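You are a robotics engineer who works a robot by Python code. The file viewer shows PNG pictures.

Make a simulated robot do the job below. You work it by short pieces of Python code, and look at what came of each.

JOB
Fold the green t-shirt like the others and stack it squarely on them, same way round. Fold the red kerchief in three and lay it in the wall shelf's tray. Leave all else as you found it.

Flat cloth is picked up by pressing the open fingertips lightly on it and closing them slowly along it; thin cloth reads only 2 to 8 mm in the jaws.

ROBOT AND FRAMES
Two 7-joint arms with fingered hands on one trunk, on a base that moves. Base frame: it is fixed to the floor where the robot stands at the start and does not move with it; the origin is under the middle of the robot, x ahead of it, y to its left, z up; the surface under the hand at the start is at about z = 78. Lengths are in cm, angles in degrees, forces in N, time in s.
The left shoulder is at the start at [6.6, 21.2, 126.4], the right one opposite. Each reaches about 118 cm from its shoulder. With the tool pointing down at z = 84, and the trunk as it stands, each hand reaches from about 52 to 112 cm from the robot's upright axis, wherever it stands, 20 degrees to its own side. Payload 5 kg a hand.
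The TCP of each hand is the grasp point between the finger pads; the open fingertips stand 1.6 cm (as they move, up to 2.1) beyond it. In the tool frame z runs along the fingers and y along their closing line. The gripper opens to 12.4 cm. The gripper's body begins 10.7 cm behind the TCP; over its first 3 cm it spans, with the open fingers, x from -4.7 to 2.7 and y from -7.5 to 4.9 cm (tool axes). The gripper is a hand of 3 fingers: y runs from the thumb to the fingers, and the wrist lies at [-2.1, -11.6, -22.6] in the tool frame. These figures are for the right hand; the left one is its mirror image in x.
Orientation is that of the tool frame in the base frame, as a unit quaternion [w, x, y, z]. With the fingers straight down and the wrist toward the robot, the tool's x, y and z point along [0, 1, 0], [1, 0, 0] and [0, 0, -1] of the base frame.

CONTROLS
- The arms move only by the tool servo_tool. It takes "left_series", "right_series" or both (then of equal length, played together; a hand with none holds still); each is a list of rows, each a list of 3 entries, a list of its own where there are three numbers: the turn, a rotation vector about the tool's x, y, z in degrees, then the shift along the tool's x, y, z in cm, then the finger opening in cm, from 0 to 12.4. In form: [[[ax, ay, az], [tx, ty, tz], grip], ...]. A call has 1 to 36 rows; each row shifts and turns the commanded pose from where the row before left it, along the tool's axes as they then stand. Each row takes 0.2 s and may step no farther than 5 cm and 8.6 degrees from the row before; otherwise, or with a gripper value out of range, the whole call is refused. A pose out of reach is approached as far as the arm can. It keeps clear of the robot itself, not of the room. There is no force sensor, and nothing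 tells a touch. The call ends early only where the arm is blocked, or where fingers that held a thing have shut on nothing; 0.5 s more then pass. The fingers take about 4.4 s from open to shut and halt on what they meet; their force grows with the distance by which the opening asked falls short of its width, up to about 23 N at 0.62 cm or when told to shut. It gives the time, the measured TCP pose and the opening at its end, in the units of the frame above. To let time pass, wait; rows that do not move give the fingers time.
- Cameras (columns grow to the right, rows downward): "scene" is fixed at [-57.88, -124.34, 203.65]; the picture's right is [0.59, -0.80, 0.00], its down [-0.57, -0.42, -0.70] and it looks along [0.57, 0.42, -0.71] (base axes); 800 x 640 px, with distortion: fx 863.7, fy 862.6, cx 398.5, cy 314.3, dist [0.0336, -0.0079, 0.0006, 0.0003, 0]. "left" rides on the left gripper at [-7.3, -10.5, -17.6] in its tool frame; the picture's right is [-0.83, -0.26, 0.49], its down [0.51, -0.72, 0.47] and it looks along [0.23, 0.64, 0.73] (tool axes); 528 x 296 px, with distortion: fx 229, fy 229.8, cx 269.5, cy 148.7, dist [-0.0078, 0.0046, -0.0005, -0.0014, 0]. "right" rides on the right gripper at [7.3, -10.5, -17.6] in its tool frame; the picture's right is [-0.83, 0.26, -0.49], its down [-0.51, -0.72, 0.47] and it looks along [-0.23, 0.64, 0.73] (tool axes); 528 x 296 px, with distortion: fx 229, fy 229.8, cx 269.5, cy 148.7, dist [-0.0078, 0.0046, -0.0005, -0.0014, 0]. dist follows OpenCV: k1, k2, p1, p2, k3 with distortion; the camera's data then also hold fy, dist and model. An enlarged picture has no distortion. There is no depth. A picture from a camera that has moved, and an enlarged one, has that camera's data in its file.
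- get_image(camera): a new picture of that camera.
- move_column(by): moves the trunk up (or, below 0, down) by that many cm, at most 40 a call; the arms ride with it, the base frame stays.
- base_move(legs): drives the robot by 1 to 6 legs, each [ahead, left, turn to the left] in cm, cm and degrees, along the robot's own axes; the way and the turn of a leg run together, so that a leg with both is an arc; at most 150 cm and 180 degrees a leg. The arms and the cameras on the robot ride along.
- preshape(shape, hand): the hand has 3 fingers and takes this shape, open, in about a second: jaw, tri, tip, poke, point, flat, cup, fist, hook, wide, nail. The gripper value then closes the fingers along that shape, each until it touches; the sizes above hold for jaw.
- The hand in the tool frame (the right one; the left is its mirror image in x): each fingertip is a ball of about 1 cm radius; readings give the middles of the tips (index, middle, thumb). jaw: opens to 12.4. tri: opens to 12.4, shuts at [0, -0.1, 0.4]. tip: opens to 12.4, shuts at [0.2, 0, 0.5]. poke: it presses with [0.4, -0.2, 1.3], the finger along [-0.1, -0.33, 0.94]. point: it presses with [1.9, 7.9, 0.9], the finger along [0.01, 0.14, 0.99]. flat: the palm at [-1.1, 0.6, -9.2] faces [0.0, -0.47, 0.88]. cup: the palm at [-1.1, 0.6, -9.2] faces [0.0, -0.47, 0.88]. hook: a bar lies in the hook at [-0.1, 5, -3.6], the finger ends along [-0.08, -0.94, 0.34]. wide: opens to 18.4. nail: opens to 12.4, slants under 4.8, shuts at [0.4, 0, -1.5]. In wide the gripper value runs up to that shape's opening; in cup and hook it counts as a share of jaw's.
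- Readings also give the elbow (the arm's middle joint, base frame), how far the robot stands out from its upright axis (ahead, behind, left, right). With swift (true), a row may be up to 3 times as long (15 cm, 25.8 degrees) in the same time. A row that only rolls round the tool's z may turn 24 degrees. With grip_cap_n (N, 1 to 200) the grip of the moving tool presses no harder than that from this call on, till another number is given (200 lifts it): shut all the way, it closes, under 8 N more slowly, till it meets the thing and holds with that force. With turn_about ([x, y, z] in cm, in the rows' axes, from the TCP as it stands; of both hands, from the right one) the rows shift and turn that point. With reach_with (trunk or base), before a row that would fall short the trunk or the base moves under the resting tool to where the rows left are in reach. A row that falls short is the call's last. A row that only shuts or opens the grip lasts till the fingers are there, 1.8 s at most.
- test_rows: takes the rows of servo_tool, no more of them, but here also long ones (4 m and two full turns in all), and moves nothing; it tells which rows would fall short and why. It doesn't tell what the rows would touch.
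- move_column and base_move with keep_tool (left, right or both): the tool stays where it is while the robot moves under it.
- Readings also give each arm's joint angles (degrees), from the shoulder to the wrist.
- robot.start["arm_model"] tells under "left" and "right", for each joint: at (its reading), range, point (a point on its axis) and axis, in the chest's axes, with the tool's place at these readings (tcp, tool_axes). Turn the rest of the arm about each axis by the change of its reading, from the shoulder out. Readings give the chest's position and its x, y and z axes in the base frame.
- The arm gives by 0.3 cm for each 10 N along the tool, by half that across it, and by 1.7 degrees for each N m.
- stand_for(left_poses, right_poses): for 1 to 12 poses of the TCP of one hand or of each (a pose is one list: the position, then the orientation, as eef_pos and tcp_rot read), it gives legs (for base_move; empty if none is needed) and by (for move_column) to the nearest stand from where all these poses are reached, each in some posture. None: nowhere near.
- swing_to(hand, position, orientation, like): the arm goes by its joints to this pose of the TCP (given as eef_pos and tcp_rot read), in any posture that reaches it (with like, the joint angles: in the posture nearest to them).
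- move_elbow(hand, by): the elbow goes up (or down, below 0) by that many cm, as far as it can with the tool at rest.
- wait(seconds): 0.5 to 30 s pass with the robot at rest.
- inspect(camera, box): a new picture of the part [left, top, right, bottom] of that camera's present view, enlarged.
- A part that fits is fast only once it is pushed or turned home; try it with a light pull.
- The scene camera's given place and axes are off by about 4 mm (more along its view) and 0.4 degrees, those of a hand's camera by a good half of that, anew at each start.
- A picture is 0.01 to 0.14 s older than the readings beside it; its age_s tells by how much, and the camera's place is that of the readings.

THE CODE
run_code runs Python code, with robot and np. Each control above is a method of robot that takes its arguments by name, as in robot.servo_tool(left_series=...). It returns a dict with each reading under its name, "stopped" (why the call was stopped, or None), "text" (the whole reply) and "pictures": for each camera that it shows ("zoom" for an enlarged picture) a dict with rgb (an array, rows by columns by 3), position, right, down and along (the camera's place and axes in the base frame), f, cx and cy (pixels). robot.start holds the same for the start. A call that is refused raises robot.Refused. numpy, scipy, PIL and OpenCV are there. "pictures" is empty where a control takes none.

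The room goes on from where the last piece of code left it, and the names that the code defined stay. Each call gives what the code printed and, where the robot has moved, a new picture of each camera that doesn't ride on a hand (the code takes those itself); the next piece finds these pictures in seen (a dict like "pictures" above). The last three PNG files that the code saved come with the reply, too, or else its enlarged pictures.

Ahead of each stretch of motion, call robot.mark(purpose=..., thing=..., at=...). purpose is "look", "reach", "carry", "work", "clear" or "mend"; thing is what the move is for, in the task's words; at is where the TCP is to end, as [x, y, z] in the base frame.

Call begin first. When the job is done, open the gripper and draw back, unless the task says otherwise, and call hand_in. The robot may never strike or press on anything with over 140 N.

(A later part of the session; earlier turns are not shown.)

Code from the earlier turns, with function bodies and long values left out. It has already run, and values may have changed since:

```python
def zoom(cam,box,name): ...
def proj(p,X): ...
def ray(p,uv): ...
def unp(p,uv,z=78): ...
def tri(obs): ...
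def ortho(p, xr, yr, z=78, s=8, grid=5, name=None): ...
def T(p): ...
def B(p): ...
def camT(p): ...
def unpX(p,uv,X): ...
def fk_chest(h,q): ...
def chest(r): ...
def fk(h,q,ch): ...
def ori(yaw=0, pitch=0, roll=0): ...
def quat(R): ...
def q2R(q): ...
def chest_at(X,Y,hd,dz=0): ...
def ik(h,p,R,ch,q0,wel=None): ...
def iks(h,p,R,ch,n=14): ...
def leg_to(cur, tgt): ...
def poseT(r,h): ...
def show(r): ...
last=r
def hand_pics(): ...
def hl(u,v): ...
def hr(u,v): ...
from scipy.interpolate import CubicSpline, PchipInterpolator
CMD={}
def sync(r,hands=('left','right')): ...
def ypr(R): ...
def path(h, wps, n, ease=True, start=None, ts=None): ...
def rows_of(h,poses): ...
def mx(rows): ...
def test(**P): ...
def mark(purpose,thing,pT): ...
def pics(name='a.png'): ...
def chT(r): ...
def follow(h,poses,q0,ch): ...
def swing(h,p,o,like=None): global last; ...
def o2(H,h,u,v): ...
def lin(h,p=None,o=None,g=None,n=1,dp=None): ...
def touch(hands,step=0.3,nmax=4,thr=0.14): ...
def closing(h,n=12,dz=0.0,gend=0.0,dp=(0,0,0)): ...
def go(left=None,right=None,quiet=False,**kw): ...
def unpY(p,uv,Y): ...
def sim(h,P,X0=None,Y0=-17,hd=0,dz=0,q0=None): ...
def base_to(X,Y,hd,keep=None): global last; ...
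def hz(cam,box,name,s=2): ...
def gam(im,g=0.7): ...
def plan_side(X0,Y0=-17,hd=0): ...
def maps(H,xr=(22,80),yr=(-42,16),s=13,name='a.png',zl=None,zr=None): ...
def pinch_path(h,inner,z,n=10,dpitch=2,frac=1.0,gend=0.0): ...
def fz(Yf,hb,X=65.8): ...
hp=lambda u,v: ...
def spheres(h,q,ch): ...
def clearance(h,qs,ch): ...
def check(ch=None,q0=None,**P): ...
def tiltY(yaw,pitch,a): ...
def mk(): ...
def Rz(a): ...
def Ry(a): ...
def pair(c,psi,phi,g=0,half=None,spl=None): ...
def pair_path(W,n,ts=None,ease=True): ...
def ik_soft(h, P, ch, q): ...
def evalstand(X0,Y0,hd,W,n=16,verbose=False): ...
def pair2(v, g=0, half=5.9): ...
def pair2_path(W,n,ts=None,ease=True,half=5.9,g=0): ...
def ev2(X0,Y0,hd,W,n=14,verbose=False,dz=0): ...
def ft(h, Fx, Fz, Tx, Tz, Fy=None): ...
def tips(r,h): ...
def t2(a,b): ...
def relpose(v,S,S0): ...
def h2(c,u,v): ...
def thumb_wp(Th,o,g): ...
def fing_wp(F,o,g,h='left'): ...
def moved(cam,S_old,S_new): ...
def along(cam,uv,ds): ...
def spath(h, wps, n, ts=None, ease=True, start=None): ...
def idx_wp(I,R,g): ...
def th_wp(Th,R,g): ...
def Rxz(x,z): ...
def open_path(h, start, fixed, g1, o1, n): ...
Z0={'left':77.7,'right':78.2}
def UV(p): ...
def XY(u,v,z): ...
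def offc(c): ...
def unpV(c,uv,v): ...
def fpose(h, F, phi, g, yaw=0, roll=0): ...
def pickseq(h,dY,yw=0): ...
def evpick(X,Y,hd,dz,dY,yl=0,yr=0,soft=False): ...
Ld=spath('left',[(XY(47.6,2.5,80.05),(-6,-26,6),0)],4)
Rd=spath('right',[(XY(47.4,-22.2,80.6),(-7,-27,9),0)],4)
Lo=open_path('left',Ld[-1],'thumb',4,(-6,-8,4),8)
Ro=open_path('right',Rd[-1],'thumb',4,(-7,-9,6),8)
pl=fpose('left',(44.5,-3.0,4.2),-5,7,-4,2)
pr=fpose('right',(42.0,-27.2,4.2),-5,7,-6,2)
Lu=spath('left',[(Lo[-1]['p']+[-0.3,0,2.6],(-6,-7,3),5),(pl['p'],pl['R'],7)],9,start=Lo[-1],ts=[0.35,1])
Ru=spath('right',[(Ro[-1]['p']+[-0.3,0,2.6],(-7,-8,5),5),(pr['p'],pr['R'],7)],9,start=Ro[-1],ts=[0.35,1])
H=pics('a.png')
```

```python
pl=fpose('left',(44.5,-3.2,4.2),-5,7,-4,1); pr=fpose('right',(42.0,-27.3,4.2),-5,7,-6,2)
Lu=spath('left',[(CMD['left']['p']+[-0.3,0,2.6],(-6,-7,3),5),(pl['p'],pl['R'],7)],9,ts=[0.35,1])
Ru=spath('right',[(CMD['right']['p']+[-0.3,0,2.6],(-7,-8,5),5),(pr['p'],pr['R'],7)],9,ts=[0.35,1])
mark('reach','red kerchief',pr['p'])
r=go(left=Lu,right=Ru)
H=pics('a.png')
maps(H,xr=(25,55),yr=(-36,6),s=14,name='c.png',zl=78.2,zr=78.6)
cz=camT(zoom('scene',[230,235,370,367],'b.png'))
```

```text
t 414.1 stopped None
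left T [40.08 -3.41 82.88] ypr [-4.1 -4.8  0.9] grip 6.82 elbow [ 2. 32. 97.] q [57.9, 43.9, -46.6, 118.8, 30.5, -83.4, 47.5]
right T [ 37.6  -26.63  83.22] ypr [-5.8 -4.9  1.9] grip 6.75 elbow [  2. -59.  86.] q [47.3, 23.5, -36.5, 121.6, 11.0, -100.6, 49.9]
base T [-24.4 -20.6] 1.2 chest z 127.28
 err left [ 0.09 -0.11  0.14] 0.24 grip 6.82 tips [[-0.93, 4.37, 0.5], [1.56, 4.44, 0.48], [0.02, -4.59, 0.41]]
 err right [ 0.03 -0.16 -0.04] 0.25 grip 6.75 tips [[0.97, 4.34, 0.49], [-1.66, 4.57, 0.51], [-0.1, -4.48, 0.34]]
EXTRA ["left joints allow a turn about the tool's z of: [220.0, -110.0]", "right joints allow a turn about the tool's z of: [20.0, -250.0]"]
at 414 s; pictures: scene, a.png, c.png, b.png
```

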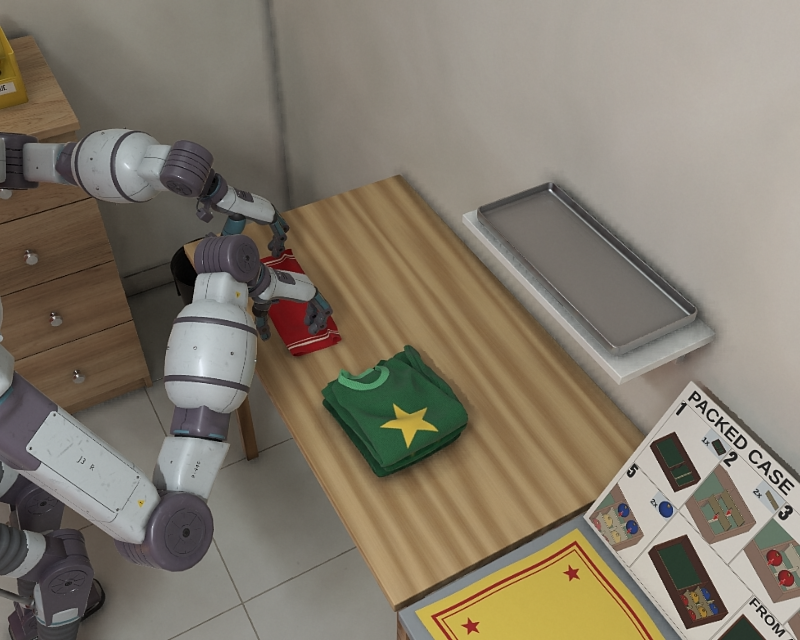

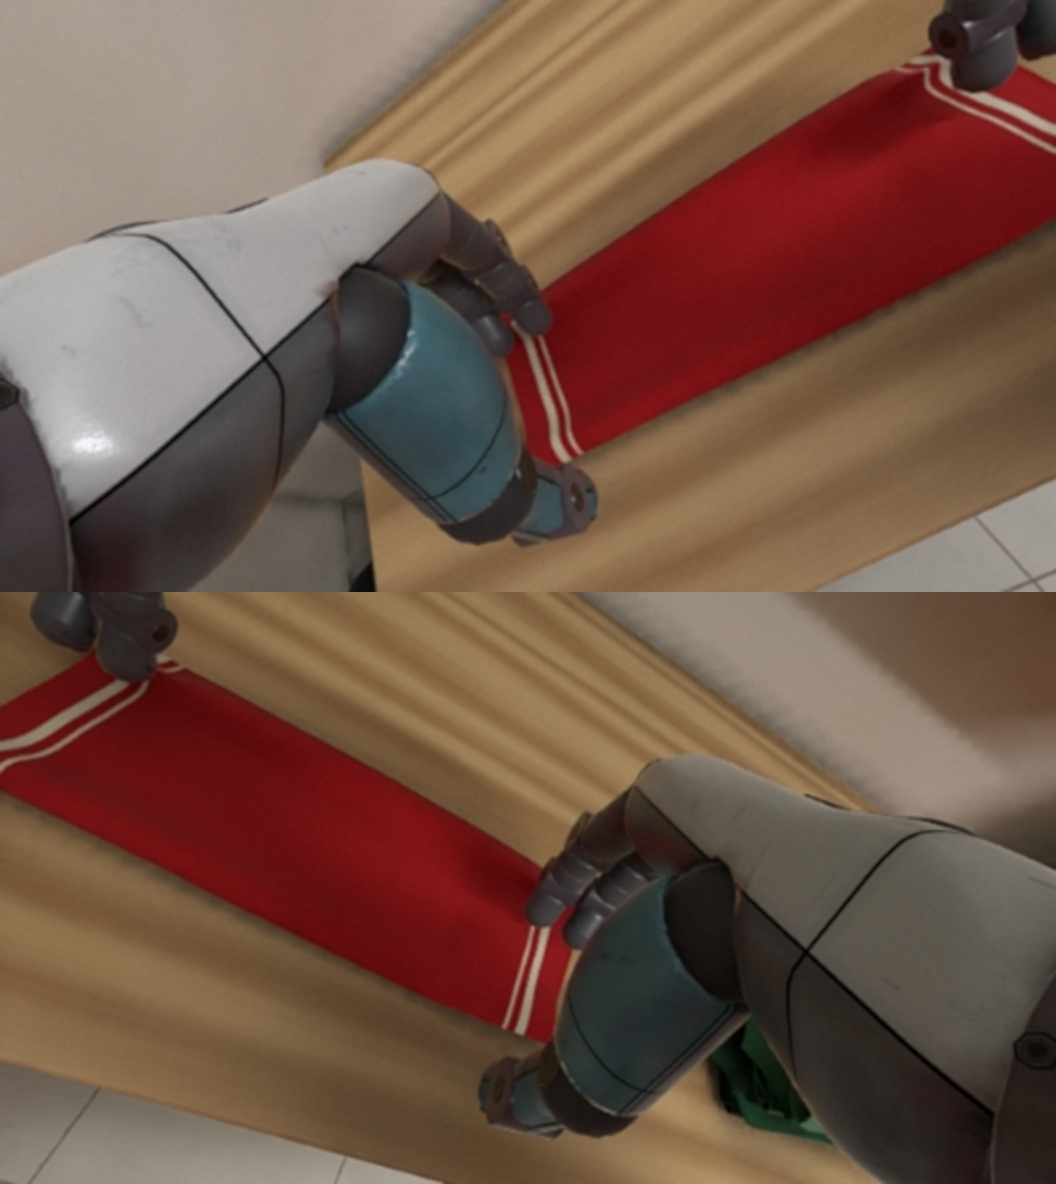

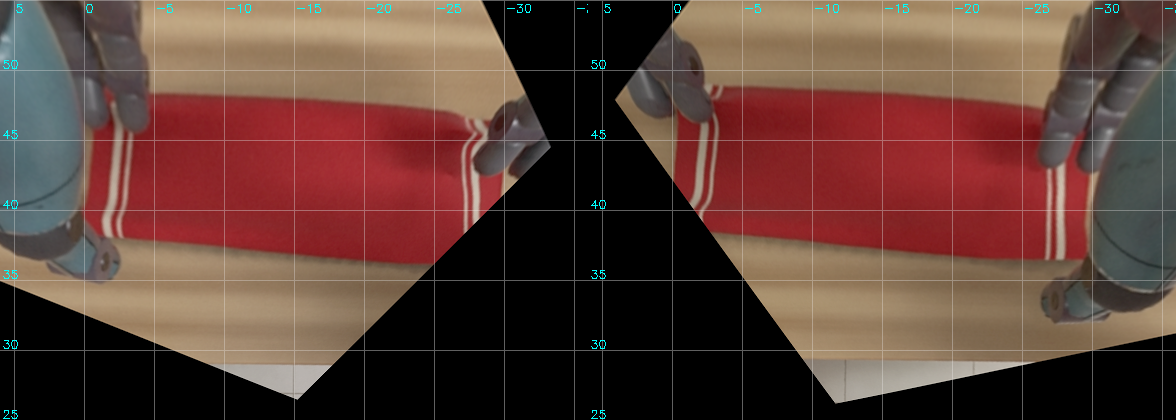

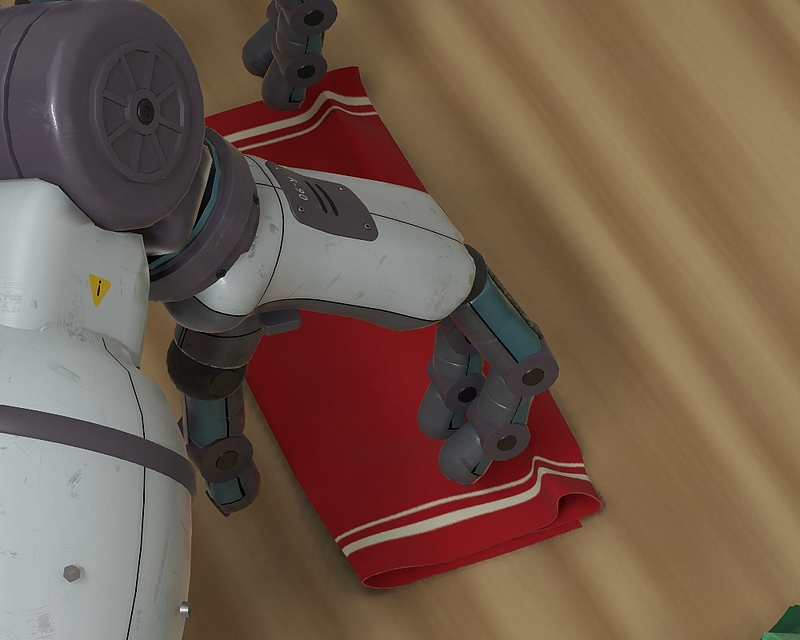

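```python
cz=camT(zoom('scene',[284,320,348,364],'a.png'))
zt=camT(zoom('scene',[450,170,730,394],'b.png'))
def pl_(c,uv,z): return unp(offc(c),uv,z).round(1)
```

```text
at 414 s; pictures: a.png, b.png
```

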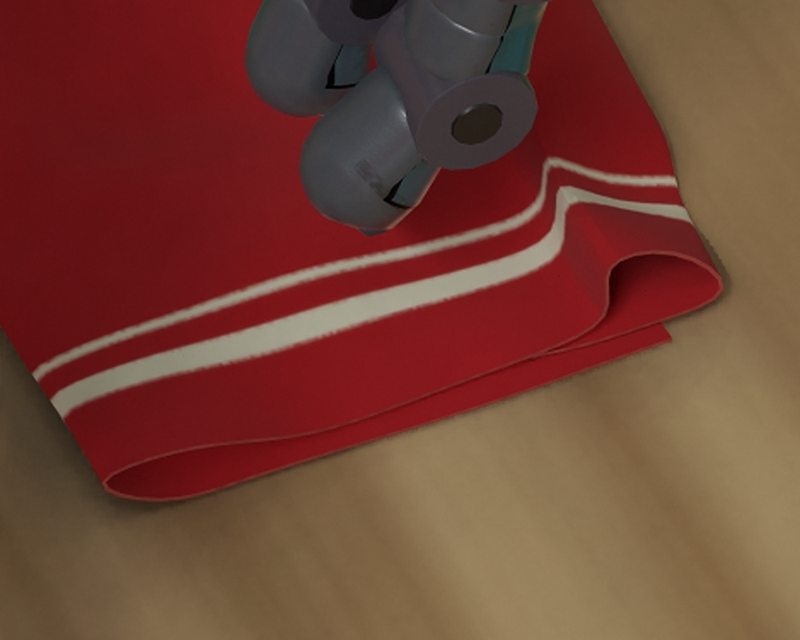

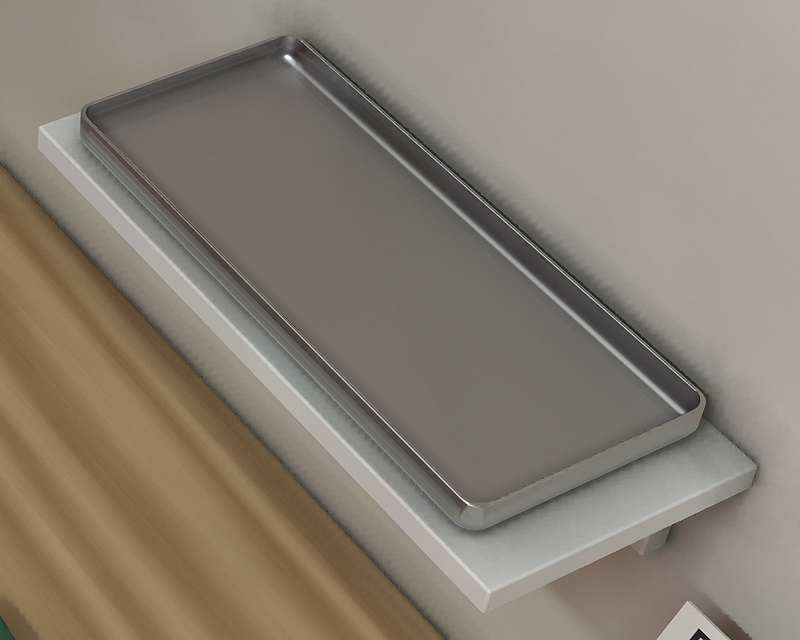

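```python
def fseq(h,K,n,ts,start=None,ease=True):
    # K rows: Fx,Fy,Fz,phi,g,yaw ; interpolated in finger coordinates so the pressing tips keep their height
    V=np.array(K,float); s=np.r_[0,ts]; t=np.arange(1,n+1)/n
    if ease: t=0.45*t+0.55*(0.5-0.5*np.cos(np.pi*t))
    return [fpose(h,v[:3],v[3],max(0,v[4]),v[5]) for v in PchipInterpolator(s,V)(np.clip(t,0,1))]
FZ={'left':0.72,'right':0.85}
KL=[(44.2,-3.4,FZ['left'],-5,7,3),(36.0,-7.2,FZ['left'],-3,7,5.5),(33.8,-8.1,FZ['left'],22,6.5,6.5),(31.5,-8.7,FZ['left'],43,4.4,7.5),(29.9,-8.9,FZ['left'],55,3.3,8)]
KR=[(42.2,-26.5,FZ['right'],-5,7,2),(35.4,-30.4,FZ['right'],-3,7,4.5),(33.5,-31.3,FZ['right'],22,6.4,5.5),(31.4,-31.9,FZ['right'],43,4.3,6.5),(29.9,-32.1,FZ['right'],55,3.3,7)]
def down(h,K):
    p0=fpose(h,K[0][:3],K[0][3],K[0][4],K[0][5]); 
    return spath(h,[(p0['p']+[0,0,1.0],p0['R'],7),(p0['p'],p0['R'],7)],6,ts=[0.62,1])
L1=down('left',KL)+fseq('left',KL[:2],9,[1]); R1=down('right',KR)+fseq('right',KR[:2],9,[1])
L2=fseq('left',KL[1:],14,[0.38,0.74,1]); R2=fseq('right',KR[1:],14,[0.38,0.74,1])
Q=check(left=L1+L2,right=R1+R2); test(left=L1+L2,right=R1+R2)
for p in R2: print((p['p']+p['R']@np.array([0,-p['g']/2-1.05,0.35])-[0,0,78.2]).round(1),end=' ')
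```

```text
left err 0.0 margin 12 q [ 30.  40. -67. 120. -74. -76.  97.] elbow [-14.  29.  88.] {'table': (3.2, 'hand', 24), 'dresser': (4.9, 'elbow', 0)}
right err 0.0 margin 10 q [  3.  32. -31. 123. -85. -36.  99.] elbow [-30. -66.  87.] {'table': (3.9, 'hand', 26)}
arm-arm (1.8, 'cam', 'cam', 24)
{'left_series': (29, (np.float64(1.33), np.float64(5.73))), 'right_series': (29, (np.float64(1.16), np.float64(5.73)))}
every row is in reach
left fingertips at the last pose, as now bent (base frame): [[24.2, -22.1, 79.9], [24.9, -19.7, 79.9], [19.4, -19.7, 72.6]]
right fingertips at the last pose, as now bent (base frame): [[15.4, -40.7, 80.4], [14.7, -43.1, 80.5], [10.0, -40.1, 73.2]]
[ 26.1 -30.8   1. ] [ 25.9 -31.    0.4] [ 25.7 -31.2  -0.2] [ 25.6 -31.4  -1. ] [ 25.6 -31.5  -1.7] [ 25.6 -31.7  -2.4] [ 25.8 -31.8  -3. ] [ 26.2 -31.9  -3.3] [ 26.5 -32.   -3.4] [ 26.7 -32.1  -3.5] [ 26.7 -32.1  -3.5] [ 26.7 -32.1  -3.5] [ 26.7 -32.1  -3.5] [ 26.7 -32.1  -3.5]
at 414 s; pictures: scene
```

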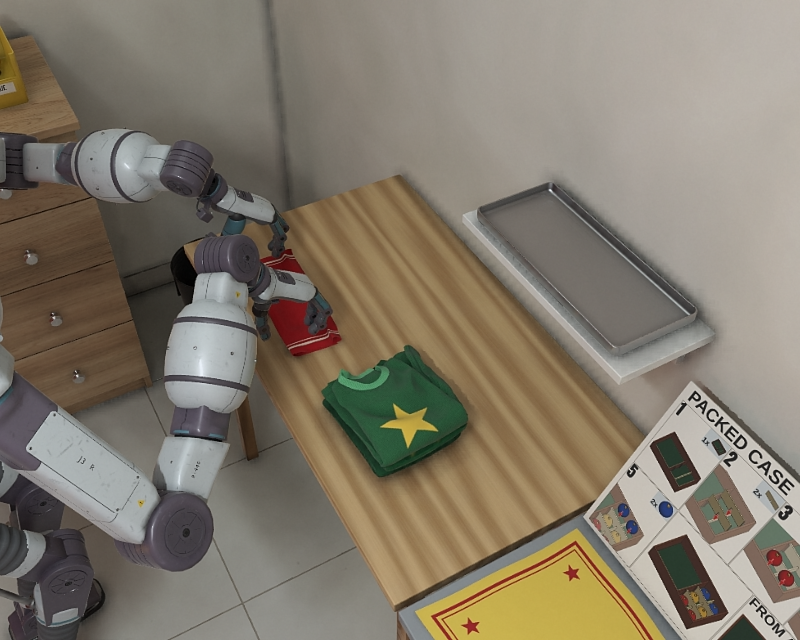

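```python
mark('reach','red kerchief',R1[5]['p'])
r=go(left=L1[:6],right=R1[:6])
print(tips(r,'left').round(2),tips(r,'right').round(2))
H=pics('a.png')
cz=camT(zoom('scene',[230,235,370,367],'b.png'))
```

```text
t 415.7 stopped None
left T [39.78 -4.12 79.62] ypr [ 3.  -4.6 -0. ] grip 6.83 elbow [ 2. 31. 95.] q [54.9, 41.6, -47.0, 117.4, 24.5, -84.3, 54.2]
right T [ 37.71 -26.41  80.1 ] ypr [ 2.  -4.7 -0.2] grip 6.77 elbow [  2. -60.  86.] q [46.7, 25.3, -38.6, 119.2, 12.6, -94.3, 44.0]
base T [-24.4 -20.6] 1.2 chest z 127.29
 err left [ 0.04 -0.08  0.36] 0.39 grip 6.83 tips [[-0.93, 4.37, 0.5], [1.56, 4.44, 0.48], [0.02, -4.59, 0.41]]
 err right [ 0.01 -0.15  0.21] 0.37 grip 6.77 tips [[0.97, 4.34, 0.49], [-1.66, 4.57, 0.51], [-0.1, -4.48, 0.34]]
EXTRA ["left joints allow a turn about the tool's z of: [230.0, -40.0]", "right joints allow a turn about the tool's z of: [60.0, -240.0]"]
[[44.14 -4.82 78.77]
 [44.08 -2.33 78.78]
 [35.18 -4.34 79.58]] [[ 41.96 -25.29  79.26]
 [ 42.28 -27.91  79.22]
 [ 33.22 -26.67  80.13]]
at 416 s; pictures: scene, a.png, b.png
```

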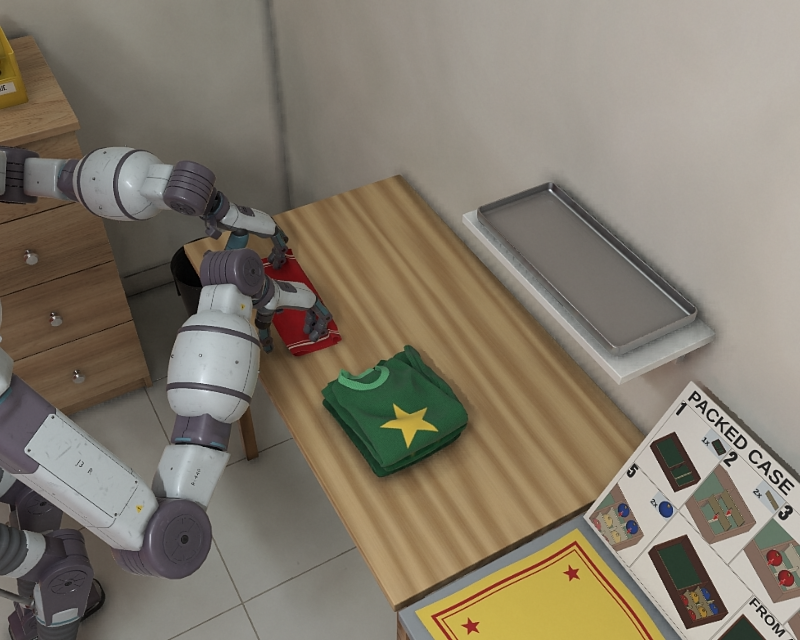

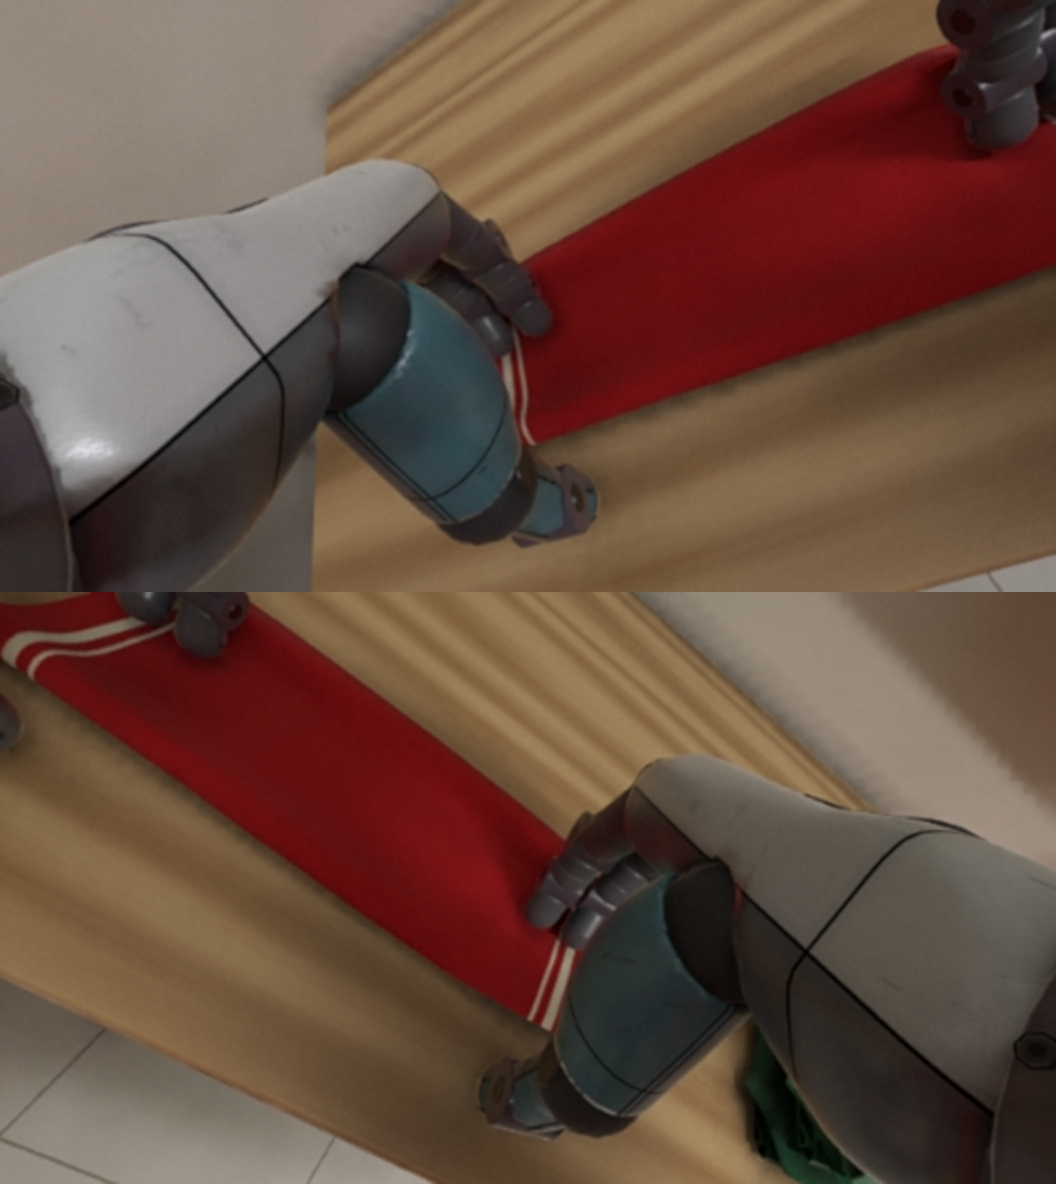

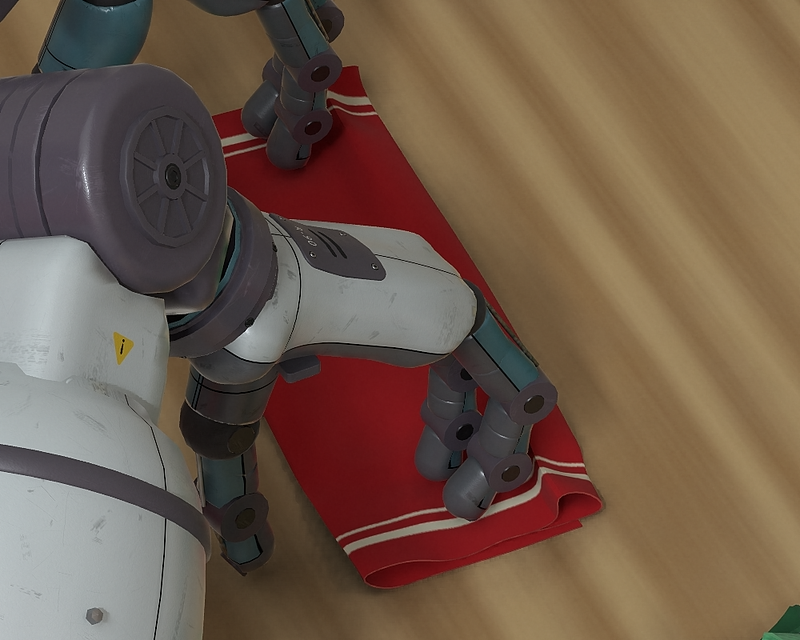

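```python
mark('work','red kerchief',R1[-1]['p'])
r=go(left=L1[6:10],right=R1[6:10])
H=pics('a.png')
cz=camT(zoom('scene',[230,235,370,367],'b.png'))
```

```text
t 417.0 stopped None
left T [36.36 -5.82 79.55] ypr [ 4.2 -3.5  0.2] grip 7.1 elbow [ 0. 31. 94.] q [52.8, 41.7, -48.6, 122.3, 20.5, -87.0, 58.5]
right T [ 34.78 -28.13  79.97] ypr [ 3.3 -3.6 -0.2] grip 6.98 elbow [ -1. -63.  86.] q [43.1, 28.5, -37.9, 124.0, 12.3, -93.2, 44.1]
base T [-24.4 -20.6] 1.2 chest z 127.26
 err left [ 0.13 -0.08  0.35] 0.71 grip 7.1 tips [[-0.95, 4.53, 0.47], [1.49, 4.51, 0.49], [0.02, -4.59, 0.41]]
 err right [ 0.   -0.12  0.14] 0.61 grip 6.98 tips [[0.75, 4.46, 0.48], [-1.52, 4.55, 0.51], [0.02, -4.46, 0.33]]
EXTRA ["left joints allow a turn about the tool's z of: [240.0, -40.0]", "right joints allow a turn about the tool's z of: [60.0, -240.0]"]
at 417 s; pictures: scene, a.png, b.png
```

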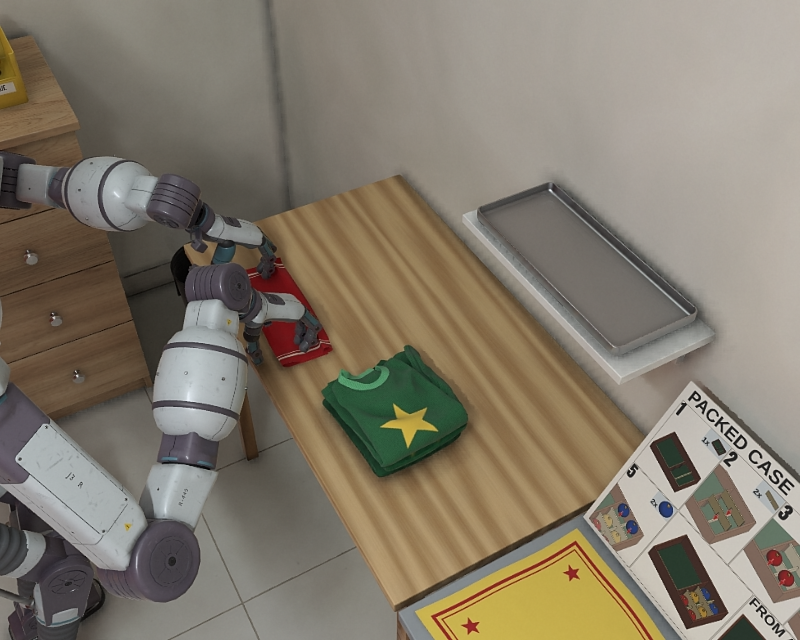

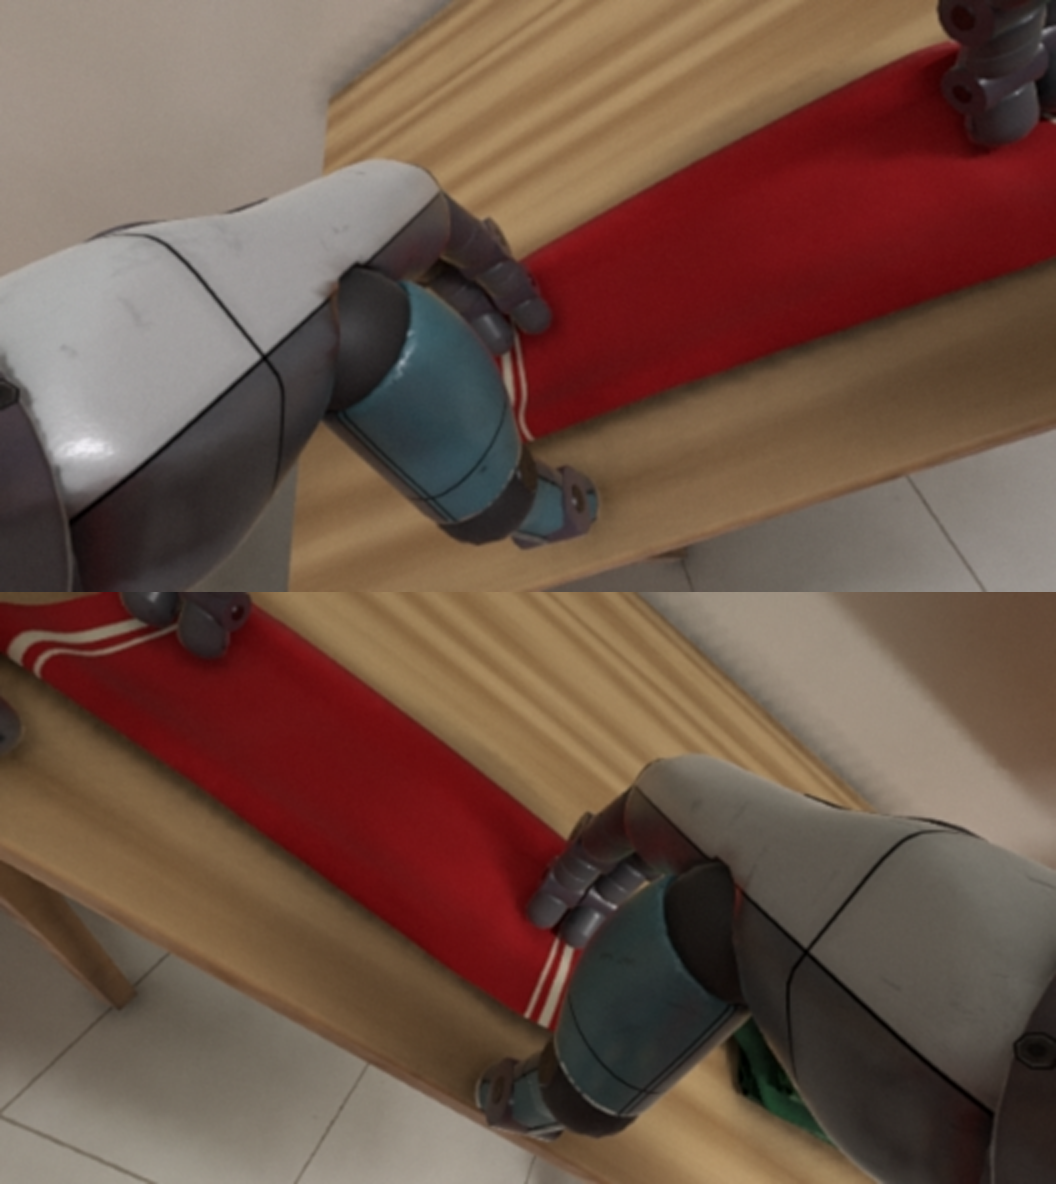

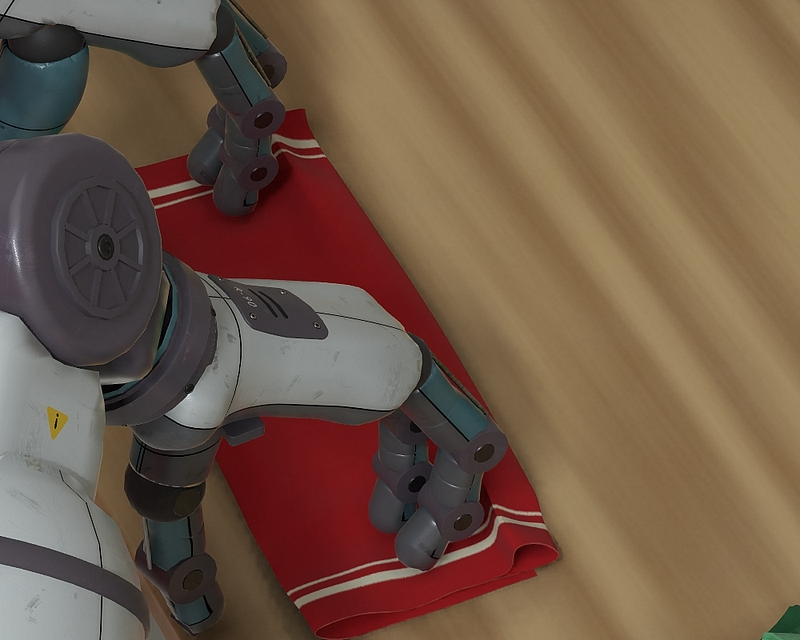

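```python
def cat(h,K): return fseq(h,K,17,[0.27,0.52,0.78,1],ease=False)
kl=[tuple(np.array(KL[0])+(np.array(KL[1])-np.array(KL[0]))*0.4519)]+KL[1:]
kr=[tuple(np.array(KR[0])+(np.array(KR[1])-np.array(KR[0]))*0.4519)]+KR[1:]
t=4/9; print(0.45*t+0.55*(0.5-0.5*np.cos(np.pi*t)))
f=0.45*t+0.55*(0.5-0.5*np.cos(np.pi*t))
kl[0]=tuple(np.array(KL[0])+(np.array(KL[1])-np.array(KL[0]))*f); kr[0]=tuple(np.array(KR[0])+(np.array(KR[1])-np.array(KR[0]))*f)
L3=cat('left',kl); R3=cat('right',kr)
mark('work','red kerchief',R3[-1]['p'])
r=go(left=L3[:10],right=R3[:10])
print(tips(r,'left').round(2),tips(r,'right').round(2))
H=pics('a.png')
cz=camT(zoom('scene',[195,255,355,395],'b.png'))
```

```text
0.42724675114159416
t 419.7 stopped None
left T [29.48 -9.3  77.15] ypr [ 6.6 28.3  0. ] grip 6.11 elbow [-10.  31.  90.] q [36.8, 42.8, -61.2, 130.3, -33.1, -78.3, 78.3]
right T [ 29.12 -31.57  77.65] ypr [ 6.  28.1 -0. ] grip 5.98 elbow [-19. -70.  88.] q [18.2, 39.2, -38.4, 132.6, -27.3, -57.9, 59.5]
base T [-24.4 -20.6] 1.2 chest z 127.31
 err left [ 0.05 -0.16  0.26] 0.27 grip 6.11 tips [[-0.86, 4.01, 0.55], [1.61, 4.2, 0.5], [-0.01, -4.08, 0.4]]
 err right [-0.03 -0.1   0.1 ] 0.23 grip 5.98 tips [[0.92, 3.95, 0.5], [-1.48, 4.12, 0.47], [0.02, -3.98, 0.38]]
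EXTRA ["left joints allow a turn about the tool's z of: [320.0, -100.0]", "right joints allow a turn about the tool's z of: [70.0, -310.0]"]
[[33.35 -9.72 78.56]
 [33.21 -7.25 78.7 ]
 [26.1  -9.7  74.87]] [[ 32.73 -30.27  79.07]
 [ 33.11 -32.64  79.18]
 [ 25.81 -31.9   75.44]]
at 420 s; pictures: scene, a.png, b.png
```

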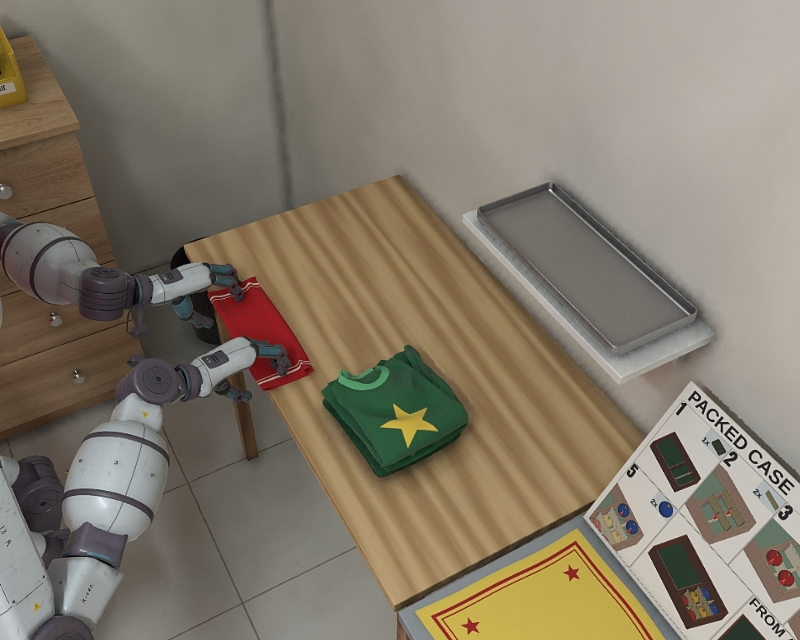

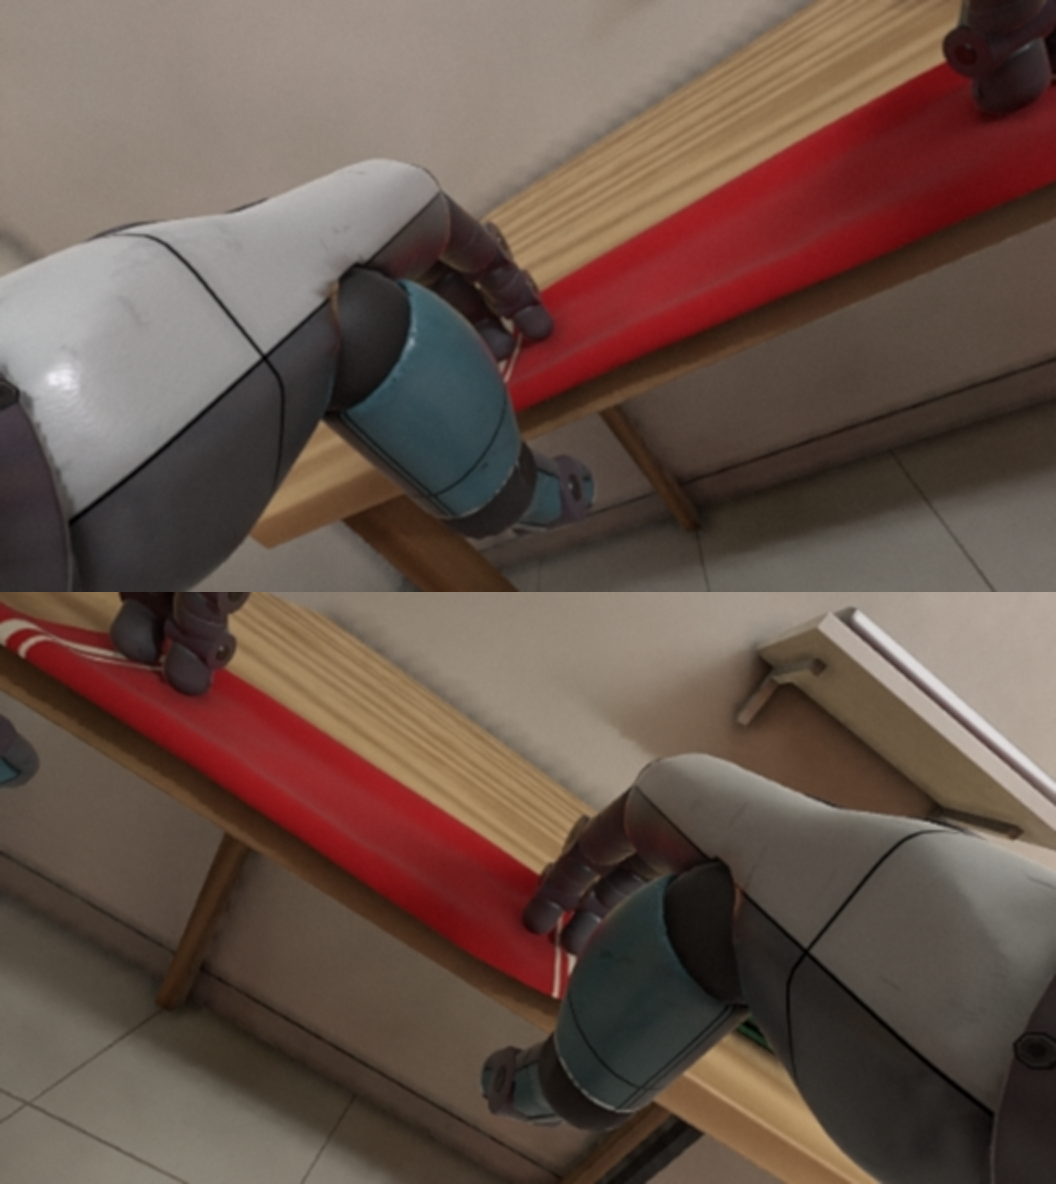

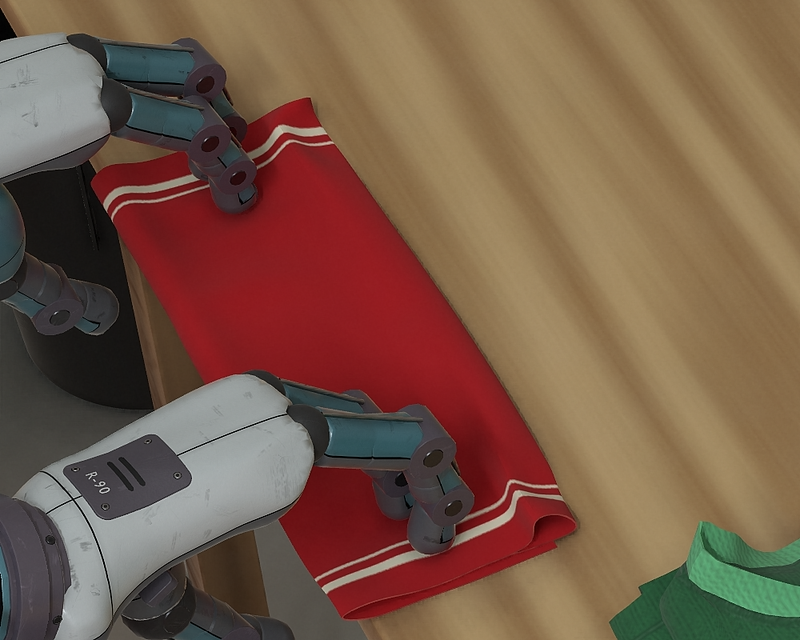

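```python
czo=offc(cz)
im=ortho(czo,(20,45),(-42,-2),z=78.5,s=20,name='a.png')
# lower edge of the front face: planes from the two hand cameras and the scene camera
def line_plane(c,a,b):
    n=np.cross(ray(c,a),ray(c,b)); n/=np.linalg.norm(n); return n,n@c['position']
PL=[line_plane(*([H['left']]+[((u+.5)/2-.5,(v+.5)/2-.5) for u,v in [(540,438),(1050,235)]])),
    line_plane(*([H['right']]+[((u+.5)/2-.5,(v-592+.5)/2-.5) for u,v in [(5,683),(540,1030)]])),
    line_plane(czo,(122,255),(154,405))]
for n,d in PL: print([ (z,round((d-n[1]*(-20)-n[2]*z)/n[0],2)) for z in (75,75.5,76,77)], n.round(3))
print(H['left']['position'],H['right']['position'])
```

```text
[(75, np.float64(28.53)), (75.5, np.float64(27.91)), (76, np.float64(27.28)), (77, np.float64(26.03))] [-0.624  0.027 -0.781]
[(75, np.float64(30.35)), (75.5, np.float64(29.62)), (76, np.float64(28.9)), (77, np.float64(27.45))] [-0.568  0.023 -0.823]
[(75, np.float64(25.2)), (75.5, np.float64(25.21)), (76, np.float64(25.21)), (77, np.float64(25.21))] [-0.976  0.217  0.001]
[ 12.82680203 -18.56651959  87.61      ] [ 10.92673151 -26.09546586  88.24      ]
at 420 s; pictures: a.png
```

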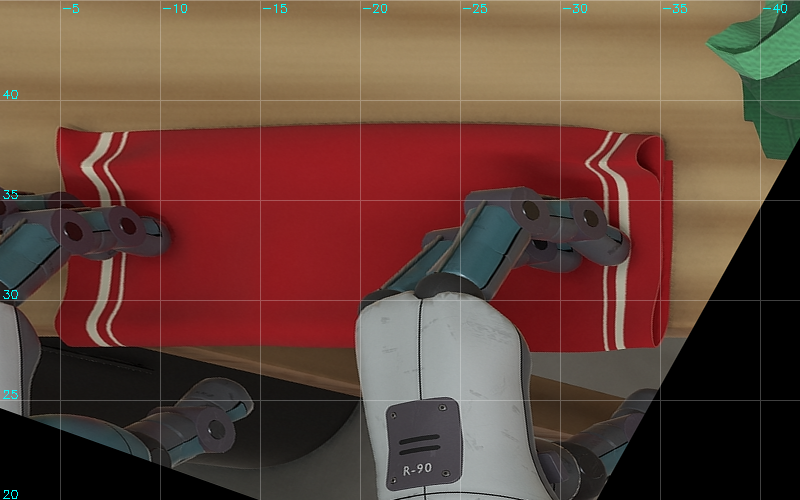

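```python
def fstate(h):
    c=CMD[h]; s=1 if h=='right' else -1
    F=c['p']+c['R']@np.array([-0.4*s,c['g']/2+1.05,0.45]); o=ypr(c['R'])
    return (F[0],F[1],F[2]-Z0[h],o[1],c['g'],o[0])
print(fstate('left'),fstate('right'))
L4=fseq('left',[fstate('left'),(31.5,-8.7,0.72,44,4.4,7.5),(30.0,-8.9,0.72,56,3.2,8)],8,[0.52,1])
R4=fseq('right',[fstate('right'),(31.4,-31.9,0.82,44,4.3,6.5),(29.9,-32.1,0.82,56,3.2,7)],8,[0.52,1])
check(left=L4,right=R4)
r=go(left=L4,right=R4)
print(tips(r,'left').round(2),tips(r,'right').round(2))
H=pics('a.png')
cz=camT(zoom('scene',[185,260,345,400],'b.png'))
```

```text
(np.float64(33.18555412722544), np.float64(-8.289811496349957), np.float64(0.7199999999999989), np.float64(28.043917507543956), np.float64(6.104506189764067), np.float64(6.7785920303244245)) (np.float64(32.94880337214588), np.float64(-31.489811496349958), np.float64(0.8499999999999943), np.float64(28.043917507543952), np.float64(5.981365977793089), np.float64(5.778592030324428))
left err 0.0 margin 15 q [ 30.  40. -68. 119. -75. -77.  98.] elbow [-14.  29.  88.] {'table': (3.2, 'hand', 5)}
right err 0.0 margin 12 q [  3.  32. -31. 122. -88. -36. 101.] elbow [-30. -66.  87.] {'table': (3.8, 'hand', 4)}
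arm-arm (1.8, 'cam', 'cam', 3)
t 422.1 stopped None
left T [28.28 -9.66 76.74] ypr [ 8.  56.2  0.1] grip 3.33 elbow [-14.  29.  88.] q [30.4, 40.3, -67.5, 119.1, -75.2, -76.8, 97.6]
right T [ 28.04 -32.04  77.37] ypr [ 7.2 56.5 -0. ] grip 2.94 elbow [-30. -66.  87.] q [3.2, 32.3, -31.4, 121.8, -88.4, -36.0, 102.0]
base T [-24.4 -20.6] 1.2 chest z 127.4
 err left [ 0.06 -0.1   0.27] 0.19 grip 3.33 tips [[-0.89, 2.34, 0.4], [1.61, 2.57, 0.36], [-0.15, -1.58, 0.01]]
 err right [ 0.03 -0.11  0.3 ] 0.58 grip 2.94 tips [[0.86, 2.05, 0.2], [-1.51, 2.28, 0.35], [0.14, -0.75, -0.07]]
EXTRA ["left joints allow a turn about the tool's z of: [280.0, -140.0]", "right joints allow a turn about the tool's z of: [70.0, -270.0]"]
[[ 30.02 -10.31  78.46]
 [ 29.77  -7.83  78.68]
 [ 27.44  -9.93  75.42]] [[ 29.22 -31.02  78.97]
 [ 29.76 -33.34  79.08]
 [ 27.55 -31.96  76.78]]
at 423 s; pictures: scene, a.png, b.png
```

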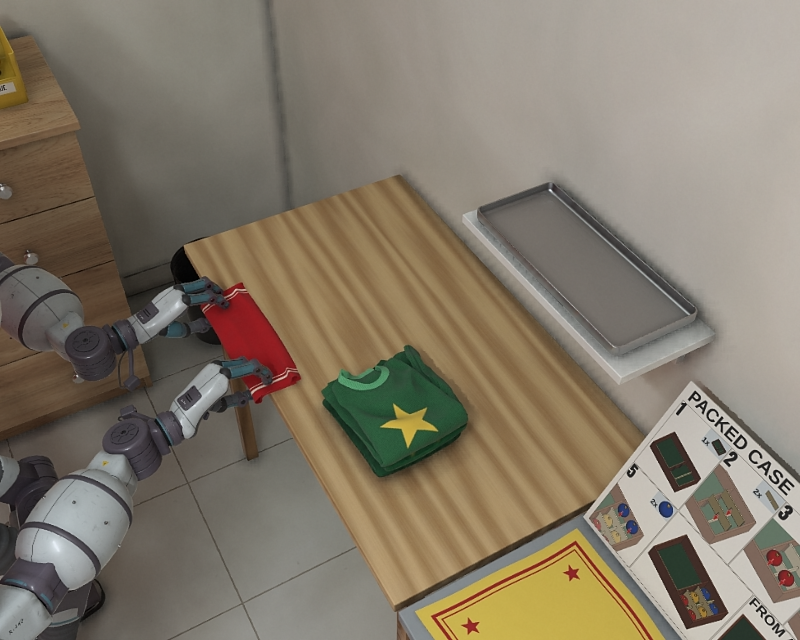

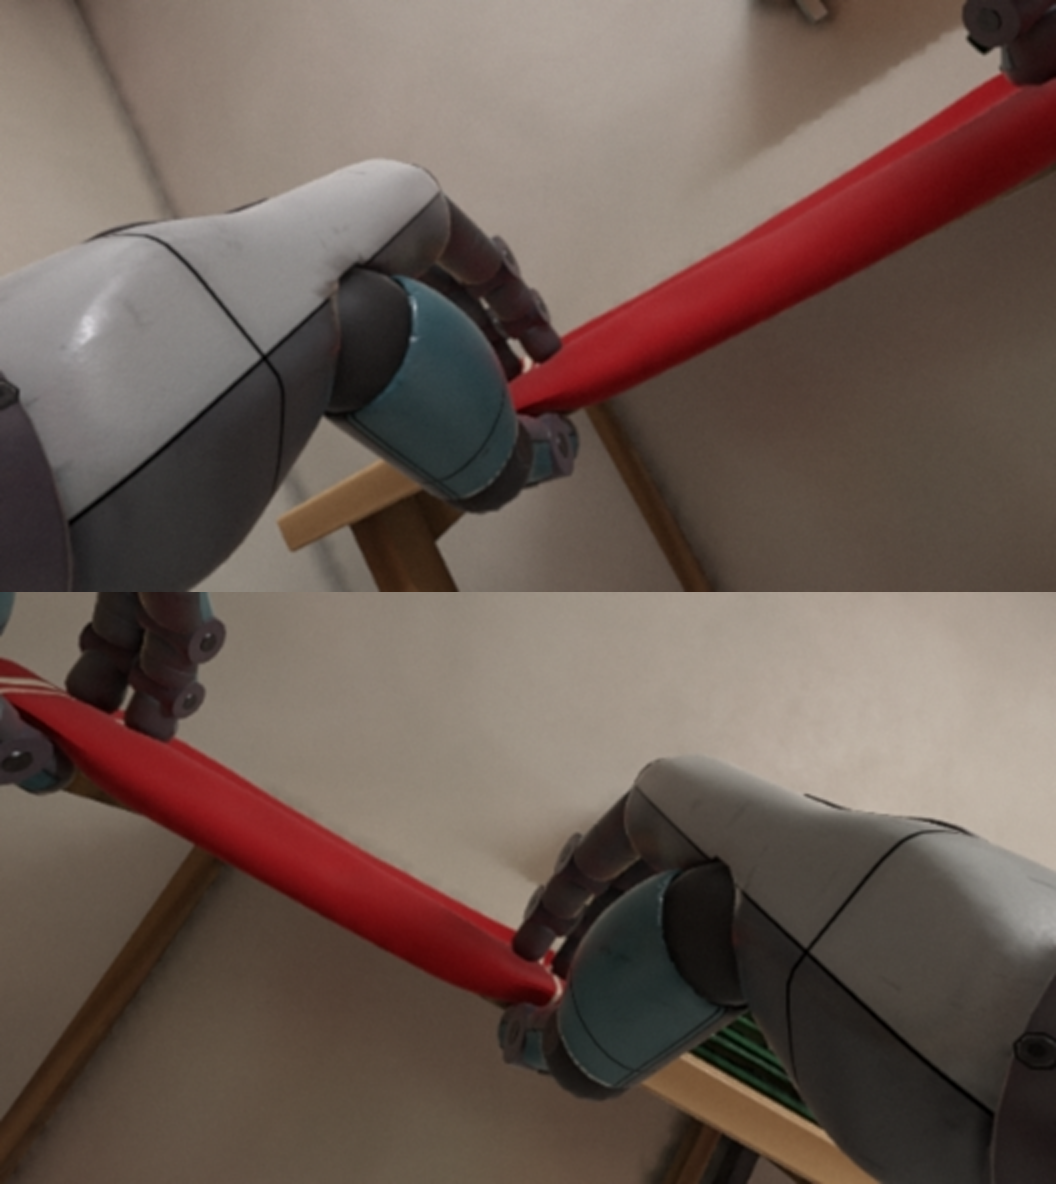

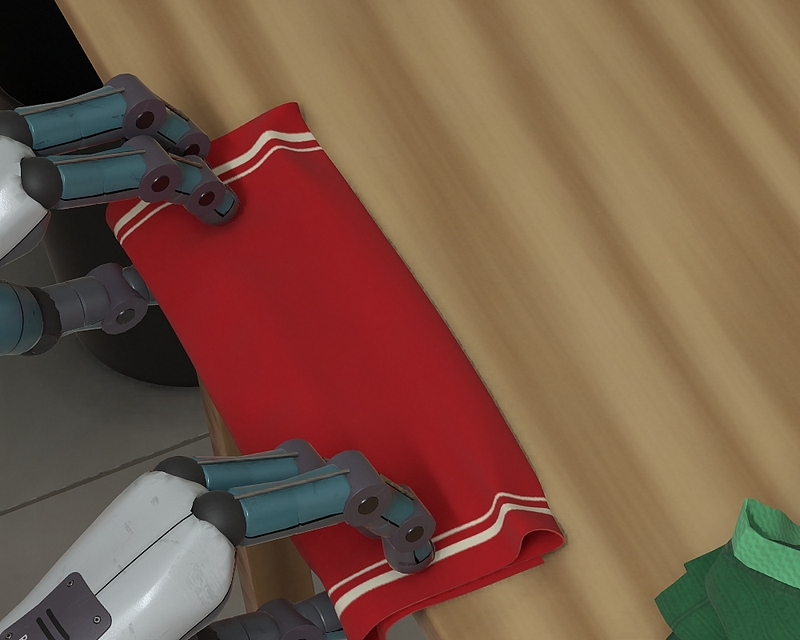

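```python
cz2=camT(zoom('scene',[226,355,306,419],'a.png'))
z1=hz('right',[0,15,110,110],'b.png')
z2=hz('left',[230,140,350,250],'c.png')
print(robot.wait.__doc__)
```

```text
None
at 423 s; pictures: a.png, b.png, c.png
```

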